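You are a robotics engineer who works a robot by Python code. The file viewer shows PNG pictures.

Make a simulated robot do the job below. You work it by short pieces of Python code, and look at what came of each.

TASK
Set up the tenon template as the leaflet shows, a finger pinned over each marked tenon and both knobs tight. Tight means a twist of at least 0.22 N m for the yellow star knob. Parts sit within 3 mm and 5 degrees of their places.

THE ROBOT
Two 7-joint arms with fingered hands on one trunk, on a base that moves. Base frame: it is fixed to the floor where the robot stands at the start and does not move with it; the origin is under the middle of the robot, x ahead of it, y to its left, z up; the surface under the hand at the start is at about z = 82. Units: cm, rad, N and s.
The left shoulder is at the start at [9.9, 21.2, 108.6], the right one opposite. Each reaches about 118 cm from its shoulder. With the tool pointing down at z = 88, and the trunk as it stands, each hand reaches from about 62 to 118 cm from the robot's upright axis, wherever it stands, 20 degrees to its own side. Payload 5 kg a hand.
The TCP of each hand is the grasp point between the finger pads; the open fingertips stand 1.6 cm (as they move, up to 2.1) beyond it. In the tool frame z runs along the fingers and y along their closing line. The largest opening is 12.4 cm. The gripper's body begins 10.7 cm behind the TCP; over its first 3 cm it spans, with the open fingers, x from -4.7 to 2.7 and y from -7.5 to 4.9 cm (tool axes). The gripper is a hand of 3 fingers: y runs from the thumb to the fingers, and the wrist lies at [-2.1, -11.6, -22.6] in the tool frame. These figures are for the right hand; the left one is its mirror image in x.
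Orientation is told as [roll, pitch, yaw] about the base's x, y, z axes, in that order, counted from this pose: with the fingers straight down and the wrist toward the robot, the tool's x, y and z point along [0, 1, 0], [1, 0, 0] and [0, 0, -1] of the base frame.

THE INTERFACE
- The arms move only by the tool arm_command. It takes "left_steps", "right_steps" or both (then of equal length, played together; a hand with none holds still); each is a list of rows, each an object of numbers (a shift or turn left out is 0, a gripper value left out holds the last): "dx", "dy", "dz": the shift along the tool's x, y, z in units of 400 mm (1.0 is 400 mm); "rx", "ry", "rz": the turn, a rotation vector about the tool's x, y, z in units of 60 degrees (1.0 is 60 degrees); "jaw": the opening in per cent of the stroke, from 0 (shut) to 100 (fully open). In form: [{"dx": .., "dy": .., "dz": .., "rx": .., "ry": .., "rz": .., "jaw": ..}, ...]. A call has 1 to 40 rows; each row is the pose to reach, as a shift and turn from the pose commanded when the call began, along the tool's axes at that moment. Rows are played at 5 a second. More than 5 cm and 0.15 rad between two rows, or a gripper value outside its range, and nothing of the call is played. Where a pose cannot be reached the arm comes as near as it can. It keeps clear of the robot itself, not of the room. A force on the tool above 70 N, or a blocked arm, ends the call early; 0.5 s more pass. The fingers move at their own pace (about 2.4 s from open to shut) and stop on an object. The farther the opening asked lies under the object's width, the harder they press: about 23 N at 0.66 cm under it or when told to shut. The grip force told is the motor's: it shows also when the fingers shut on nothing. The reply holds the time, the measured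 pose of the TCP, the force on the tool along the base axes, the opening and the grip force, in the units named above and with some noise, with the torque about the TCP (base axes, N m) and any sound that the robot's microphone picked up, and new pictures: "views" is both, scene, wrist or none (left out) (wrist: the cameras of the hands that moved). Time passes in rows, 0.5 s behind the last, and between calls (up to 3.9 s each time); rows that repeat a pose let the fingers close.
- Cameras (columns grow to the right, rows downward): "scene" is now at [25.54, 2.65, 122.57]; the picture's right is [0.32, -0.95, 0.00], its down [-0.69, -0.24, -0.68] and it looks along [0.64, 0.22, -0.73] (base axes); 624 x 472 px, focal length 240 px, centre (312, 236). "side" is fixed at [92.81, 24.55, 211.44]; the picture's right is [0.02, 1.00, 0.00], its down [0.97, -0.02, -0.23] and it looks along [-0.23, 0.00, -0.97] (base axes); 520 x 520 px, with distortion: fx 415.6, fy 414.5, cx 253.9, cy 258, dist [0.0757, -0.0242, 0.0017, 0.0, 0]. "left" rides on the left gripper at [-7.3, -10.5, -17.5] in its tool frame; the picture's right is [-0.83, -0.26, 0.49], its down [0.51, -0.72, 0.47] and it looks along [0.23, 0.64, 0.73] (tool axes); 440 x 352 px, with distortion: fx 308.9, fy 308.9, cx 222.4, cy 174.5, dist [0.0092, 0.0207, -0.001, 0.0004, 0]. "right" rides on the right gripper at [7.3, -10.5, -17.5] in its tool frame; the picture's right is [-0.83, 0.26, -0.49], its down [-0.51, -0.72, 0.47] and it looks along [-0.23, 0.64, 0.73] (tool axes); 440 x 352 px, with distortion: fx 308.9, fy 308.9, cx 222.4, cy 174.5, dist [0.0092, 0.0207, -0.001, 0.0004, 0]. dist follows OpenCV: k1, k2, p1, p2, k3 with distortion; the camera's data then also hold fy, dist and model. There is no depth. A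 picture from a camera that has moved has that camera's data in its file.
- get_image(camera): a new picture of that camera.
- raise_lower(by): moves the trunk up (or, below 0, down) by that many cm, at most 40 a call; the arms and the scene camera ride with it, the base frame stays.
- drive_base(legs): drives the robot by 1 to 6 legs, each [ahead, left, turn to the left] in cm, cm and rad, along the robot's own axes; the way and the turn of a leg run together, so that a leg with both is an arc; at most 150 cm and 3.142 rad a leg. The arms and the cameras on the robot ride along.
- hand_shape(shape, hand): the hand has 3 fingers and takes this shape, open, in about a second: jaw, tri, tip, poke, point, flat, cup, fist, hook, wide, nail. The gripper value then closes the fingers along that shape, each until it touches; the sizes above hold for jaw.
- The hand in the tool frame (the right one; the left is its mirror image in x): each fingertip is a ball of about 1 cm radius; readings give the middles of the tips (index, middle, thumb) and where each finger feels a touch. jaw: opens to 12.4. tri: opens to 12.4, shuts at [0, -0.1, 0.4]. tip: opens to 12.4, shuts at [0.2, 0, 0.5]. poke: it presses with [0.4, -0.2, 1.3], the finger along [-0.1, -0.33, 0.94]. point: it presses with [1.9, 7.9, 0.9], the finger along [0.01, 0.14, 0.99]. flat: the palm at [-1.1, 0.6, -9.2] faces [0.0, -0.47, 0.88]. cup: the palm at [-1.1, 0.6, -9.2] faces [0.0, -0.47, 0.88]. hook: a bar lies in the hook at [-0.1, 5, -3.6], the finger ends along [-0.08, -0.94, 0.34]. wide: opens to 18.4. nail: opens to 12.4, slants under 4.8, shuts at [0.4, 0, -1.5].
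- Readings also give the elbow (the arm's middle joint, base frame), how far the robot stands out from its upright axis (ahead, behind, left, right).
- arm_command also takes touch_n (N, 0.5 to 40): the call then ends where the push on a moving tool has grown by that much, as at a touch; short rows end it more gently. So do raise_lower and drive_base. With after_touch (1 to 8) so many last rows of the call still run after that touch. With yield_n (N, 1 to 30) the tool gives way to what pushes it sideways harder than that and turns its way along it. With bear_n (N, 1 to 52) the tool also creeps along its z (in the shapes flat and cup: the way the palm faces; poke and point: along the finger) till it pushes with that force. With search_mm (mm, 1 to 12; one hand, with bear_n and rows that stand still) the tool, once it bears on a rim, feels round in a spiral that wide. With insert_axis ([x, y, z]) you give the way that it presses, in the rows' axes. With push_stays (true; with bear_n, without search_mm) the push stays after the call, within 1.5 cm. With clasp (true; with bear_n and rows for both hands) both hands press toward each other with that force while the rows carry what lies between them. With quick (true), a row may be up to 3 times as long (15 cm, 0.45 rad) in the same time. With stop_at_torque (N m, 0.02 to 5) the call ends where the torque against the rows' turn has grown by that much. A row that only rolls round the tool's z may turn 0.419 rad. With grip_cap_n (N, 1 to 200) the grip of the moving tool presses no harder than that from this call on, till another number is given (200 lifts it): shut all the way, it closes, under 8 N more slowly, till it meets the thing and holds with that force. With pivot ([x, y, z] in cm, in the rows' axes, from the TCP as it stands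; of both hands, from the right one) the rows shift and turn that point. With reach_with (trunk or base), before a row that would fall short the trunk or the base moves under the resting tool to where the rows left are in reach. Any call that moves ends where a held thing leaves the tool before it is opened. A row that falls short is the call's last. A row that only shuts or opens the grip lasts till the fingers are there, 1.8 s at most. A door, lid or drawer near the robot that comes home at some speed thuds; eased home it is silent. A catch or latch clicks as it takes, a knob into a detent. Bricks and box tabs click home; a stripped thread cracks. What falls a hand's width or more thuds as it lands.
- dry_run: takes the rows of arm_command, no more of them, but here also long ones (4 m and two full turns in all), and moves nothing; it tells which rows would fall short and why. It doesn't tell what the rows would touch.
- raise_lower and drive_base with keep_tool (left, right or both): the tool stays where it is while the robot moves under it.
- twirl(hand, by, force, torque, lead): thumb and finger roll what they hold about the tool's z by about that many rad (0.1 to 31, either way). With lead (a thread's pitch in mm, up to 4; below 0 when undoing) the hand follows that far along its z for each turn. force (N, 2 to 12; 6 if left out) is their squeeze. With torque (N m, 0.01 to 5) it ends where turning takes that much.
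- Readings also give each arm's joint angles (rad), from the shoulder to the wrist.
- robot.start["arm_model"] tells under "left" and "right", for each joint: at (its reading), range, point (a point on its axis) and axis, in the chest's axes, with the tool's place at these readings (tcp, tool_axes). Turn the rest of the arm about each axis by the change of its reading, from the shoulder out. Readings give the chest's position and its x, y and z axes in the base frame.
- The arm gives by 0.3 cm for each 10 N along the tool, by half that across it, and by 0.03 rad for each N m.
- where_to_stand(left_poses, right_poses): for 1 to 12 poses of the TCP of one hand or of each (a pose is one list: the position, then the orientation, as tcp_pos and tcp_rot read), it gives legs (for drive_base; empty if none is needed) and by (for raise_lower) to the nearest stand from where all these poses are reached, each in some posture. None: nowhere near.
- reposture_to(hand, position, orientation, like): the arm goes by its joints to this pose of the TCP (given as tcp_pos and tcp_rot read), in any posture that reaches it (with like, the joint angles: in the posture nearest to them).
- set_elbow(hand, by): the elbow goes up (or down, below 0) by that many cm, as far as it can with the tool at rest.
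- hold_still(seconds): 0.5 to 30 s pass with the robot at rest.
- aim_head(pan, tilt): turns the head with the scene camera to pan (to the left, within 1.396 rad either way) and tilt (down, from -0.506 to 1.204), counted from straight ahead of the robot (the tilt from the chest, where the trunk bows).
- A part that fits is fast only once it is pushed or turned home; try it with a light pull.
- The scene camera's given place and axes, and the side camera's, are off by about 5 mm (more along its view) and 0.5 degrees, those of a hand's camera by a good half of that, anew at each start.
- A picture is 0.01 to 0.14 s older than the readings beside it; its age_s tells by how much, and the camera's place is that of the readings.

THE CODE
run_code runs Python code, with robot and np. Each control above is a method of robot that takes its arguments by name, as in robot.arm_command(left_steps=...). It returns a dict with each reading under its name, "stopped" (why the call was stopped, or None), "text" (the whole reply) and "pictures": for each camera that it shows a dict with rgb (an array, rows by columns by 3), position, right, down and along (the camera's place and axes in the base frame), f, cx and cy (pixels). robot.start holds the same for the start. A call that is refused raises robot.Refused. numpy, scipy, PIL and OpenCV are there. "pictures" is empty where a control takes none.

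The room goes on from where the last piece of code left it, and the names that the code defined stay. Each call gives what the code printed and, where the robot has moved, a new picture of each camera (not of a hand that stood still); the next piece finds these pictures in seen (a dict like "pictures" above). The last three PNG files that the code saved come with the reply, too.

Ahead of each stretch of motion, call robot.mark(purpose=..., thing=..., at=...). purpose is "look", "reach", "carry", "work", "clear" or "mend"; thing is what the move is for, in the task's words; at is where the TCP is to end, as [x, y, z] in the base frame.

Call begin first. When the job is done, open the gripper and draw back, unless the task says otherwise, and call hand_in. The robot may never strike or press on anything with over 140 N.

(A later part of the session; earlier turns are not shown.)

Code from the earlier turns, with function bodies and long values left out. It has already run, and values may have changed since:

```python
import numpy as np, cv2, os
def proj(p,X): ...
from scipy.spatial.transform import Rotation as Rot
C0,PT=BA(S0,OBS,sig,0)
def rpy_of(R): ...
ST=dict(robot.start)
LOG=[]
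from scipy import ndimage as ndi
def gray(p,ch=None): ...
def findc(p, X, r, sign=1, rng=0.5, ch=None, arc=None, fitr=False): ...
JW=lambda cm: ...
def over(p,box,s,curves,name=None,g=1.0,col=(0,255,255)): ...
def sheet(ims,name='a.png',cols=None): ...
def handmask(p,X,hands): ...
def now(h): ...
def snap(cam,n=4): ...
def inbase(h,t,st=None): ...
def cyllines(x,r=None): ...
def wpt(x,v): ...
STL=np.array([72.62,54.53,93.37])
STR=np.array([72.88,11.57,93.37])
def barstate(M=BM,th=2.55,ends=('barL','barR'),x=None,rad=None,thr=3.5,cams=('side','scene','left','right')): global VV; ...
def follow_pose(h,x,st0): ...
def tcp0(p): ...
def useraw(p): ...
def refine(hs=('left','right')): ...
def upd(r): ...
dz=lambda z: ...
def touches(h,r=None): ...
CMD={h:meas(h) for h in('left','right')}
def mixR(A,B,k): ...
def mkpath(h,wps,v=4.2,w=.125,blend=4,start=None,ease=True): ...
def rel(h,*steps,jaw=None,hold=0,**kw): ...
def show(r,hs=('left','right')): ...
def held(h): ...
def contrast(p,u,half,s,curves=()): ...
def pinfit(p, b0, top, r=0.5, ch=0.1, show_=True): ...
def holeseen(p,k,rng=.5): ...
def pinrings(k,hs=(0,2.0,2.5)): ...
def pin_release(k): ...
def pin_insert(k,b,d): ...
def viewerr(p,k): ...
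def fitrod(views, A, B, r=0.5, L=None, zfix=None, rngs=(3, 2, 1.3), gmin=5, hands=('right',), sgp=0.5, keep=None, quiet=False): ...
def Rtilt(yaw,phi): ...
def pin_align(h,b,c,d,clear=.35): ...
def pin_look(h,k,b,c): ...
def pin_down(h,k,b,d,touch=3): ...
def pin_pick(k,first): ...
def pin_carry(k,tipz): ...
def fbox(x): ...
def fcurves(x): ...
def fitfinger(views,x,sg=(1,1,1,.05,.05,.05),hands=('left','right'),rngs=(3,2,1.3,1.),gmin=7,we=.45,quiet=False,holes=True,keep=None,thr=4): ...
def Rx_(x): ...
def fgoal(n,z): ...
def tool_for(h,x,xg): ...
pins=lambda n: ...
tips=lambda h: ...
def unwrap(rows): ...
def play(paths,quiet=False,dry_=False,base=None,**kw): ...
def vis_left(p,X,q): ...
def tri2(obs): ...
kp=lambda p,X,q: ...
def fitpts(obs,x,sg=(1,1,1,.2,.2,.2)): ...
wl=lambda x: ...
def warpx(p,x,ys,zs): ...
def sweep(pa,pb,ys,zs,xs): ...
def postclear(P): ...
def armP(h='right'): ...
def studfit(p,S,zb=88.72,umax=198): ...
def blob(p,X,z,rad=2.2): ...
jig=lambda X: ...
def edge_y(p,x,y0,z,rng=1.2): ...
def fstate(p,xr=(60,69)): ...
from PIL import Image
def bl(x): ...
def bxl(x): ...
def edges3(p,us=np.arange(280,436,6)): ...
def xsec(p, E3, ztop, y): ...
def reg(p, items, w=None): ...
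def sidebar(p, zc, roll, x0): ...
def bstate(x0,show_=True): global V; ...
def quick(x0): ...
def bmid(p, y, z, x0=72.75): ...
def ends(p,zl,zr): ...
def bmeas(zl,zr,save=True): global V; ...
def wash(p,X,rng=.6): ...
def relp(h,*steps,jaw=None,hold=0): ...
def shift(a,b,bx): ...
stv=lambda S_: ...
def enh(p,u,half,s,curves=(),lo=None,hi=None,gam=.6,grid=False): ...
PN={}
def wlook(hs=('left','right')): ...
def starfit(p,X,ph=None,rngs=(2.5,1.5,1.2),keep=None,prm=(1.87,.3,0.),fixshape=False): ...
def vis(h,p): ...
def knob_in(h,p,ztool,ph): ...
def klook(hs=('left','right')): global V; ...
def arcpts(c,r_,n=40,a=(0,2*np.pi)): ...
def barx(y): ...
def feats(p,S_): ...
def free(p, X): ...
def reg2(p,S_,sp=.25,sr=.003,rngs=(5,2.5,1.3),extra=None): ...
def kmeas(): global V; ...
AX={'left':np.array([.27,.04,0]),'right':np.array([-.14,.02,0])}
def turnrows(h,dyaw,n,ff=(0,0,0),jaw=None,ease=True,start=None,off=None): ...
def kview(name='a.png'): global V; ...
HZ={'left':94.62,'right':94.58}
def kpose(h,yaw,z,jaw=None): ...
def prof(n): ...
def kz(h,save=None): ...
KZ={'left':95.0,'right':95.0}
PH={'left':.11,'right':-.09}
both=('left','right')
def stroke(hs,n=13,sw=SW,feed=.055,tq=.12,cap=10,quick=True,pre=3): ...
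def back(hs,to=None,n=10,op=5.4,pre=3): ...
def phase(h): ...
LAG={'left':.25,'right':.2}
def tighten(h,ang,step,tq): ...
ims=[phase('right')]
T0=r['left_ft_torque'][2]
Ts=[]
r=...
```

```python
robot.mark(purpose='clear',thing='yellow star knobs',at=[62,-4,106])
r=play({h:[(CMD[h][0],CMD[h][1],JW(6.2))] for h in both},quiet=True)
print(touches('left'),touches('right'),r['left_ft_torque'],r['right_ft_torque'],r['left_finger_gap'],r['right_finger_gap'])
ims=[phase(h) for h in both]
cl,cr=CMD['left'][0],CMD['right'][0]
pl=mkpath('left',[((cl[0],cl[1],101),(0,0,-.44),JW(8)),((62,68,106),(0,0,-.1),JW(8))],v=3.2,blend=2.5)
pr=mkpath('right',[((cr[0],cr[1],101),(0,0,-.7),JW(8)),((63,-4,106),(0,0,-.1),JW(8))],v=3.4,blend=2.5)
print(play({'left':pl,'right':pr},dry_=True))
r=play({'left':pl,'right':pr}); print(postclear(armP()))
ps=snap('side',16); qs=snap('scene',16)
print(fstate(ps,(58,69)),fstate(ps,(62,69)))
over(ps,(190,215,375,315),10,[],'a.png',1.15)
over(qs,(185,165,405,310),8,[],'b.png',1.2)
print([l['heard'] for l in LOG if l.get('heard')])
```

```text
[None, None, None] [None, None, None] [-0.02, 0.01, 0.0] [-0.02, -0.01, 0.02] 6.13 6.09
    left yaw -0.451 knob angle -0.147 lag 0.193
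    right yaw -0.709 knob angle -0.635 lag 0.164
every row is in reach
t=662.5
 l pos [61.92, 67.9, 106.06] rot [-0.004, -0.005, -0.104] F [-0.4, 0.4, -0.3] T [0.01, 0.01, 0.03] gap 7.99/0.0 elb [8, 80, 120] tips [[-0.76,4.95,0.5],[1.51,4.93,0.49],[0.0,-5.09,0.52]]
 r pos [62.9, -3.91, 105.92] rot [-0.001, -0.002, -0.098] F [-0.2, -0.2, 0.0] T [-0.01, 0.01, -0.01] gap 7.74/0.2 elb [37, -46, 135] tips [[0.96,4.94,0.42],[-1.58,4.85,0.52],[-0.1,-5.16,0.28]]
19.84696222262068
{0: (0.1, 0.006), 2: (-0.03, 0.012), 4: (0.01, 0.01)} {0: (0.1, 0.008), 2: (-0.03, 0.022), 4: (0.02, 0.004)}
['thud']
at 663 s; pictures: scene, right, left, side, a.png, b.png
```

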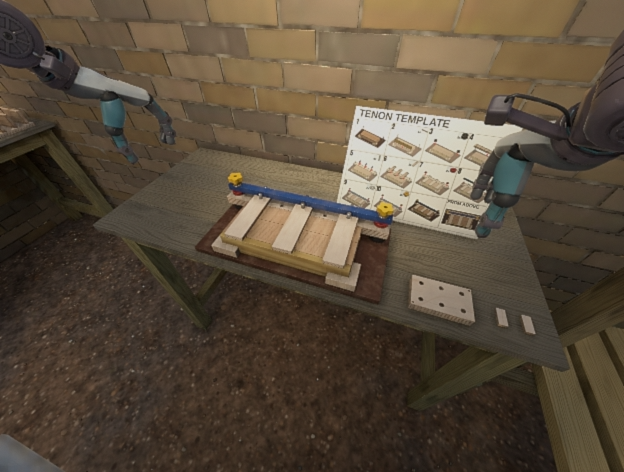

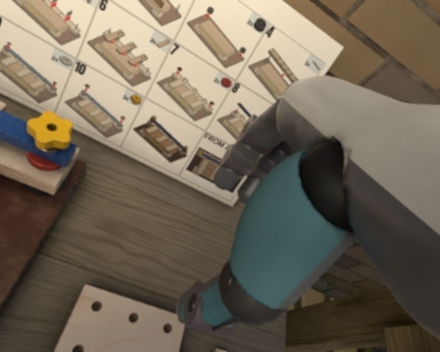

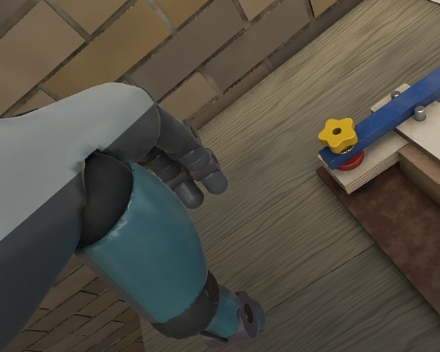

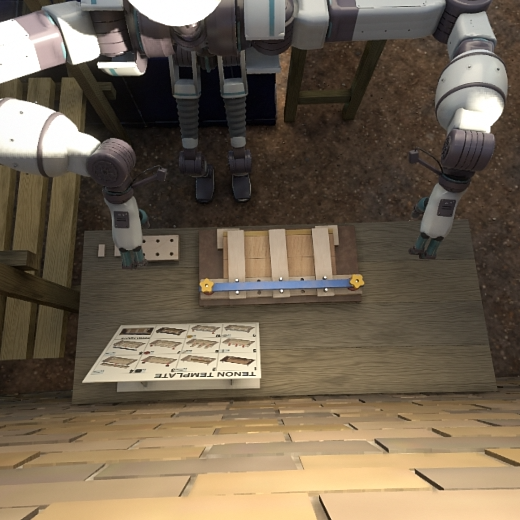

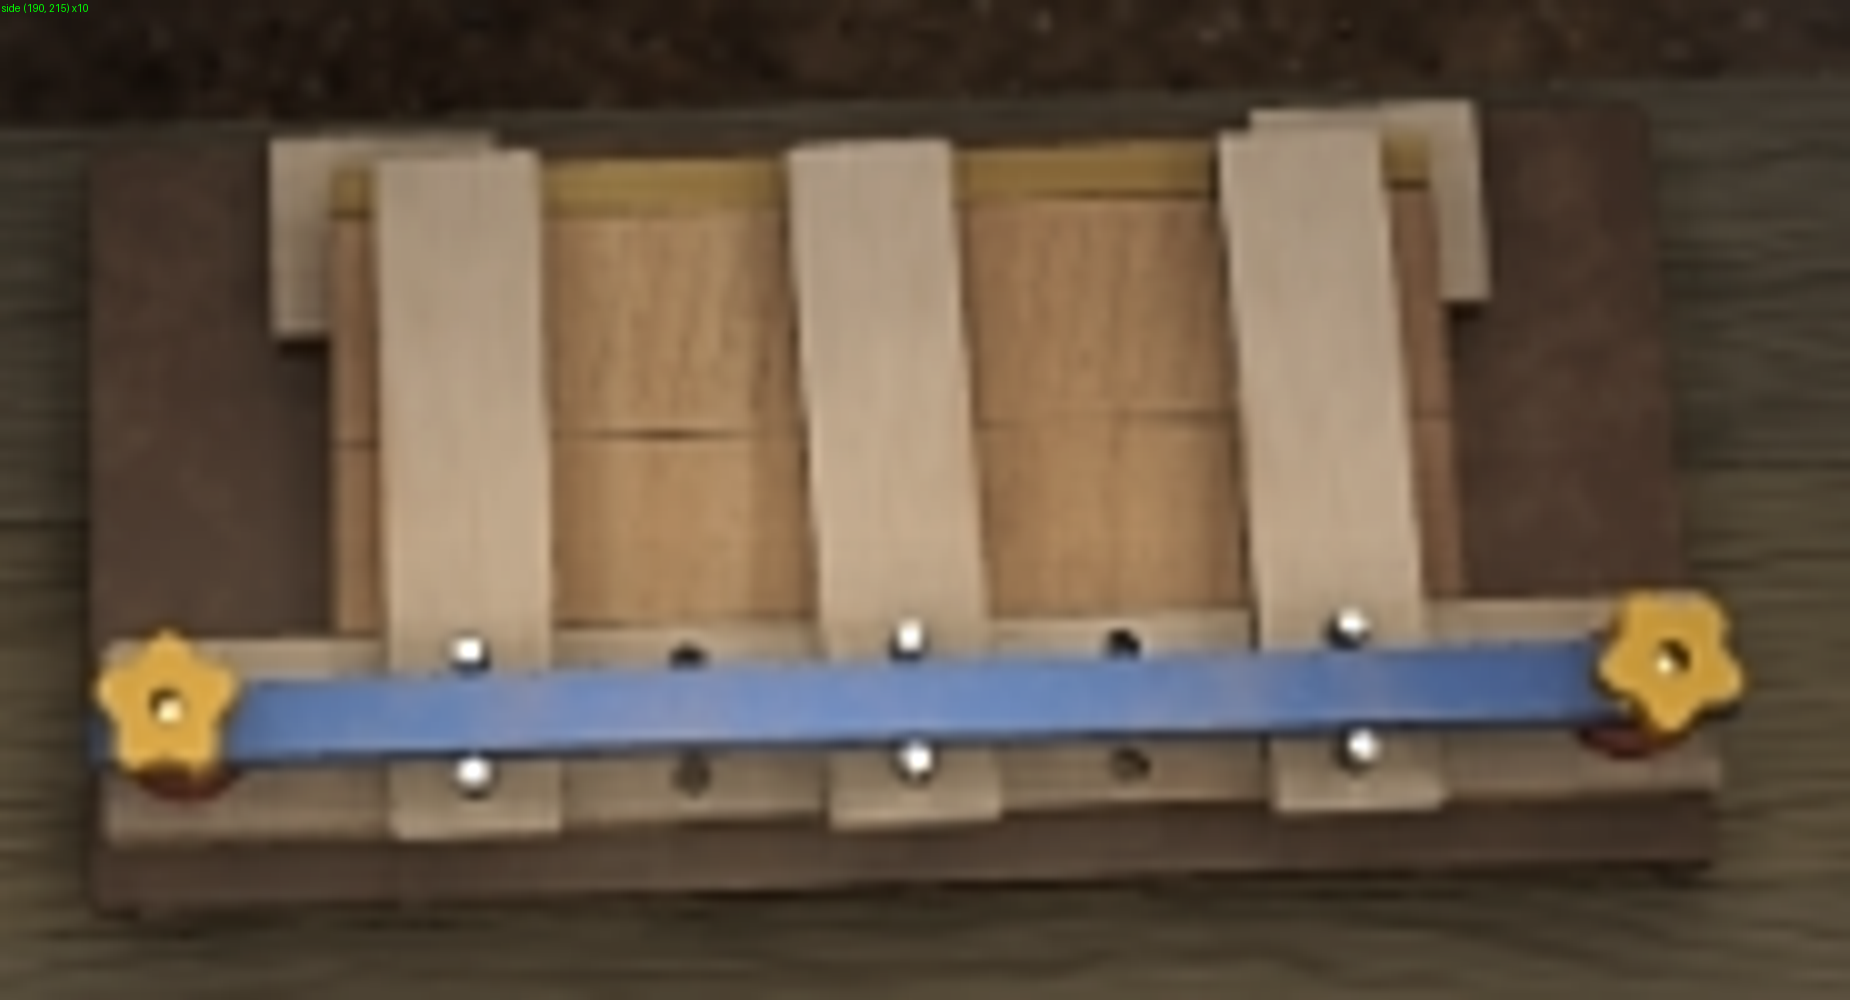

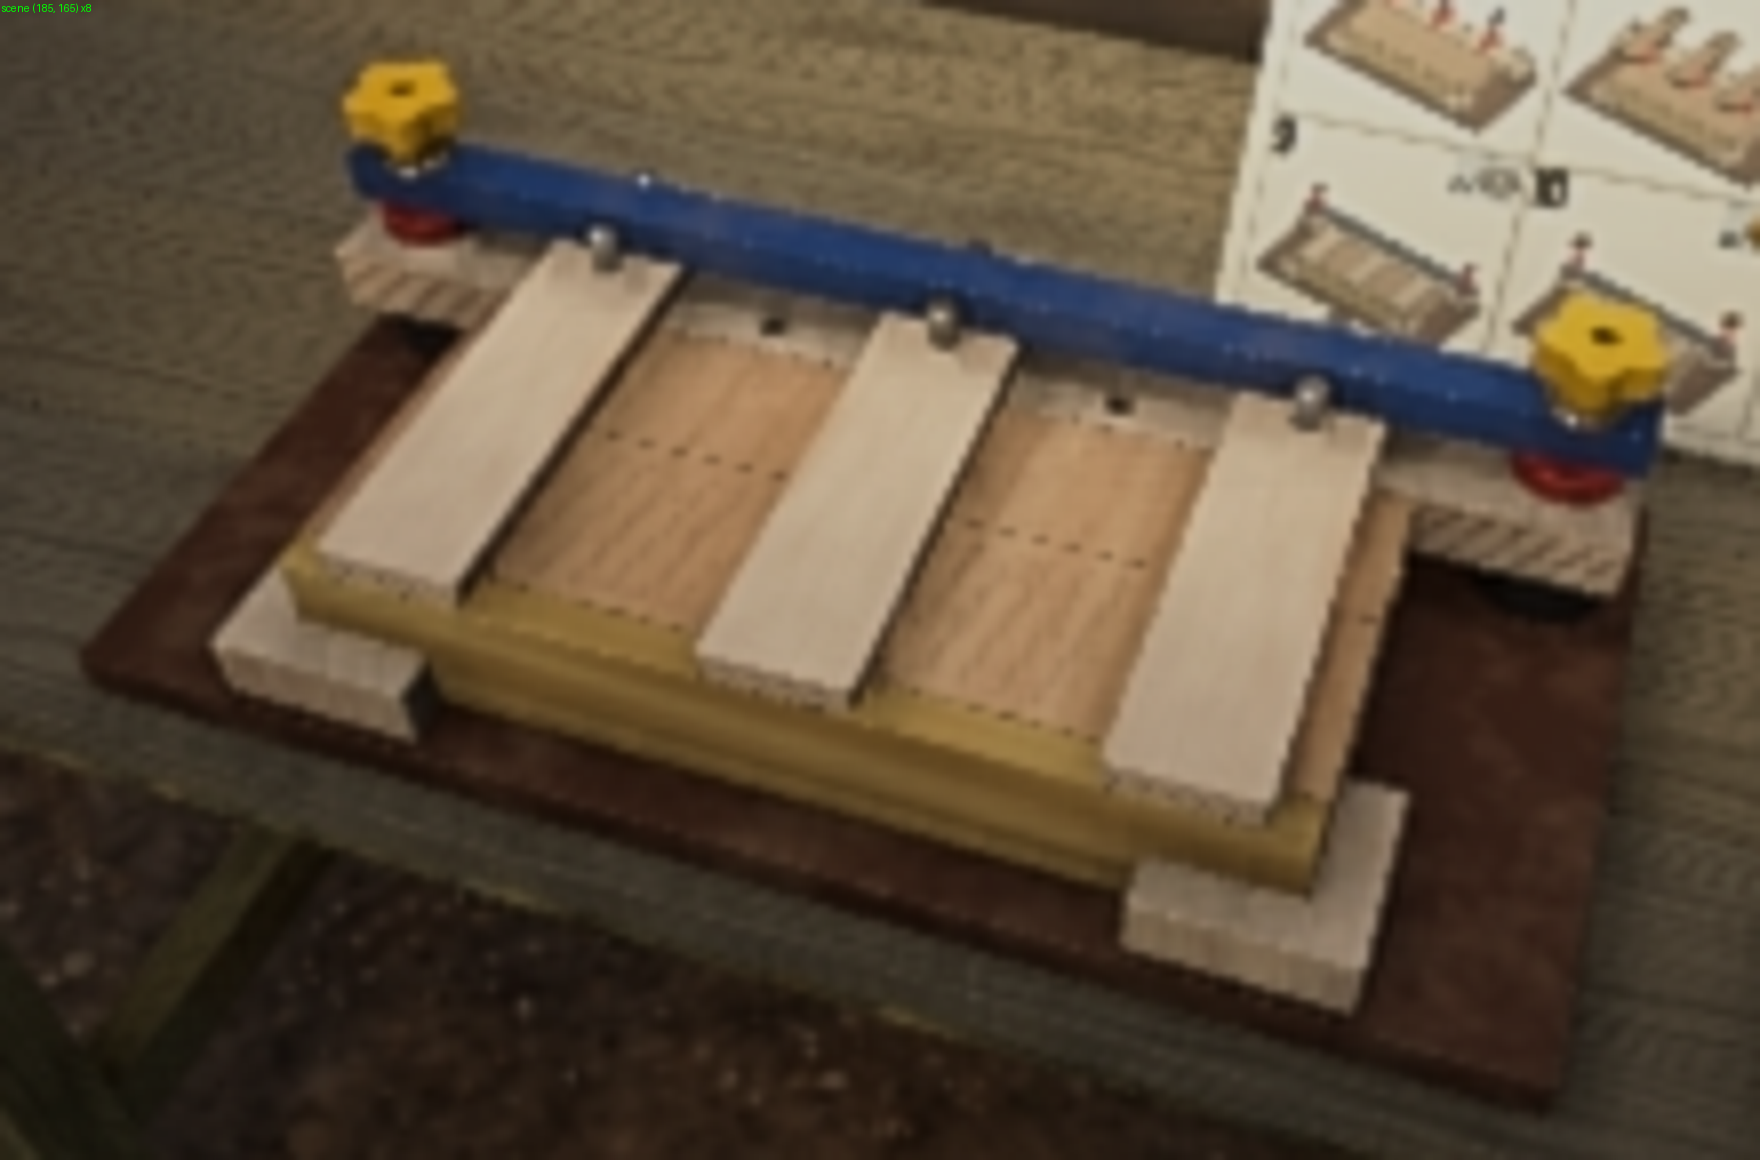

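```python
for S_ in(STL,STR):
    v,cv=starfit(ps,np.r_[S_[:2],94.42],prm=(1.82,.23,.01)); print('off axis',(v[:2]-S_[:2]).round(2),'angle mod 72deg %.3f'%v[2])
for n in(0,2,4):
    print(n,[np.round(findc(ps,PN[k+str(n)],.42,sign=-1,rng=.4)[0][:2]-PT['B%s%d'%(k,n)][:2],2).tolist() for k in'nf'])
s0=robot.start['pictures']['side']['rgb'] if 'side' in robot.start['pictures'] else None
print(robot.start['pictures'].keys())
if s0 is not None:
    a=Image.fromarray(s0).crop((60,205,510,410)).resize((1800,820),Image.BICUBIC); b=Image.fromarray(ps['rgb']).crop((60,205,510,410)).resize((1800,820),Image.BICUBIC); sheet([a,b],'a.png',1)
L=snap('left',8); R_=snap('right',8)
sheet([enh(L,proj(L,STL-[0,0,2])[0],55,8,gam=.8),enh(R_,np.maximum(proj(R_,STR-[0,0,2])[0],56),55,8,gam=.8)],'b.png')
```

```text
side star [72.587, 54.628, -0.146, 1.807, 0.239, 0.011] 120 0.08
off axis [-0.03  0.1 ] angle mod 72deg -0.146
side star [72.819, 11.622, -0.628, 1.788, 0.238, 0.003] 120 0.06
off axis [-0.06  0.05] angle mod 72deg -0.628
0 [[-0.09, 0.06], [-0.08, 0.12]]
2 [[-0.09, 0.04], [-0.06, 0.08]]
4 [[-0.1, 0.01], [-0.08, 0.06]]
dict_keys(['scene', 'right', 'left', 'side'])
at 663 s; pictures: a.png, b.png
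```

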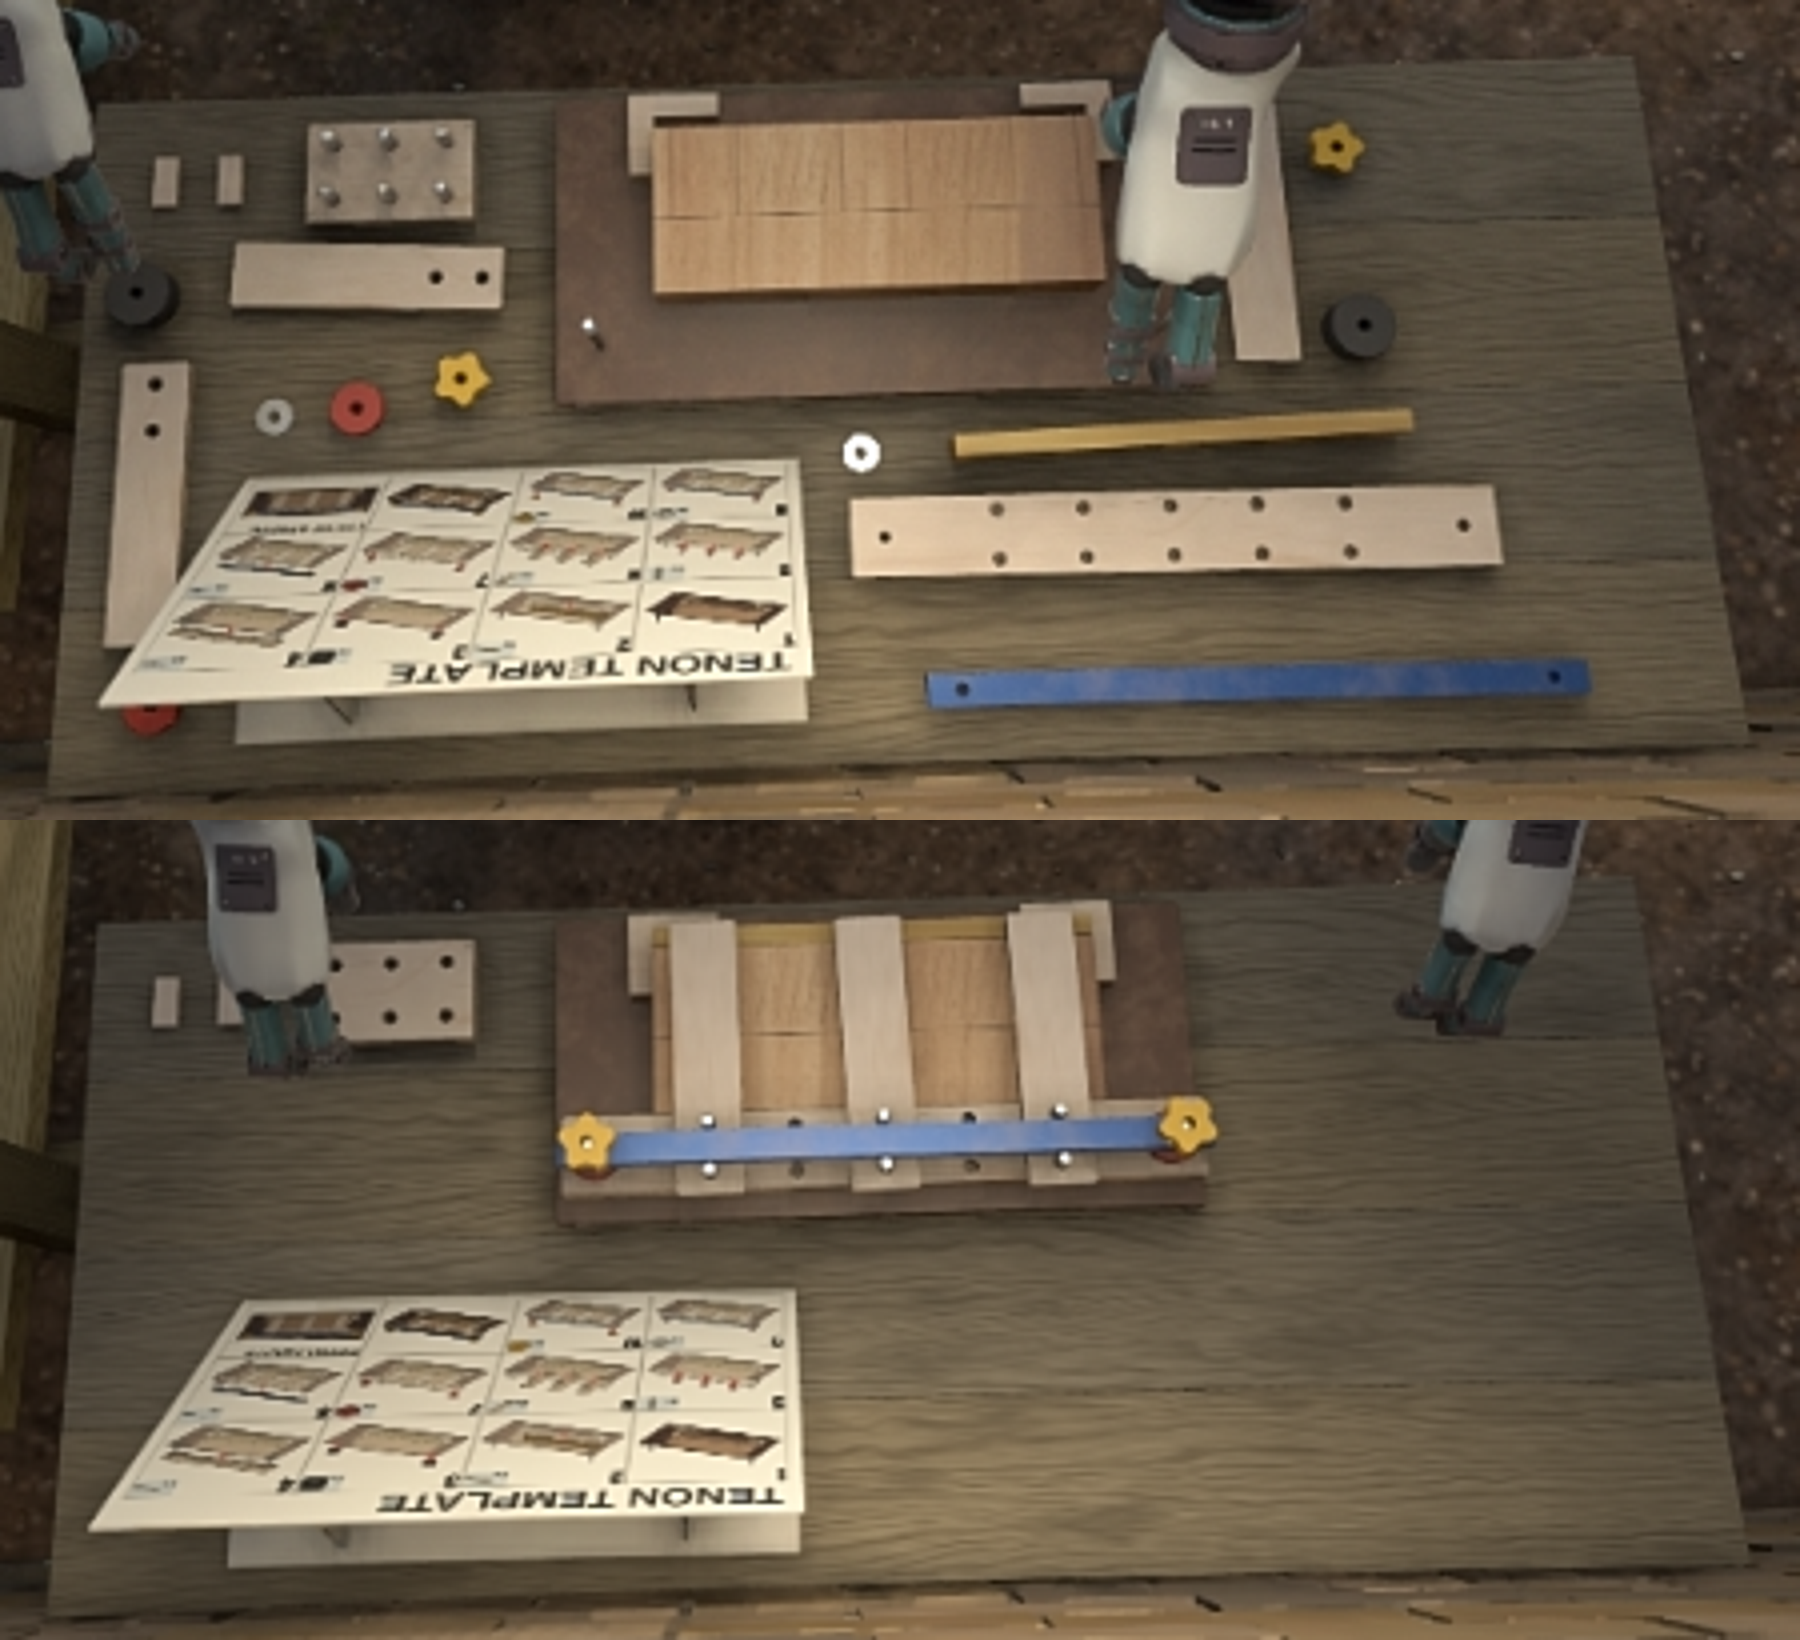

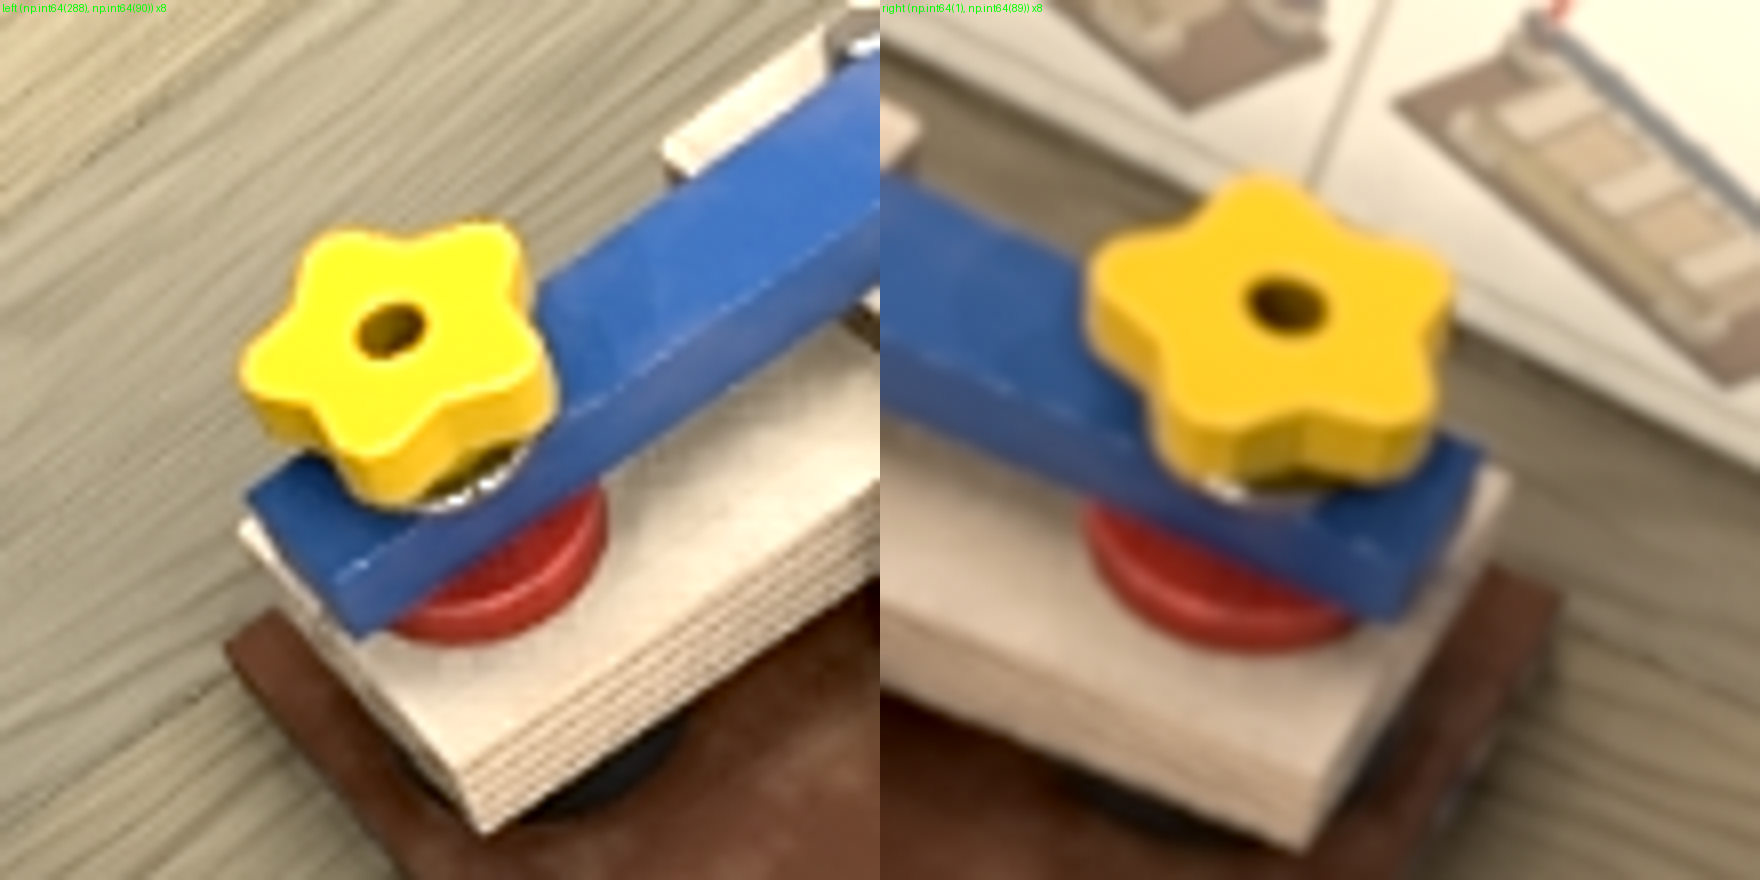

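Request:
hand_in()

```text
Handed in.
```

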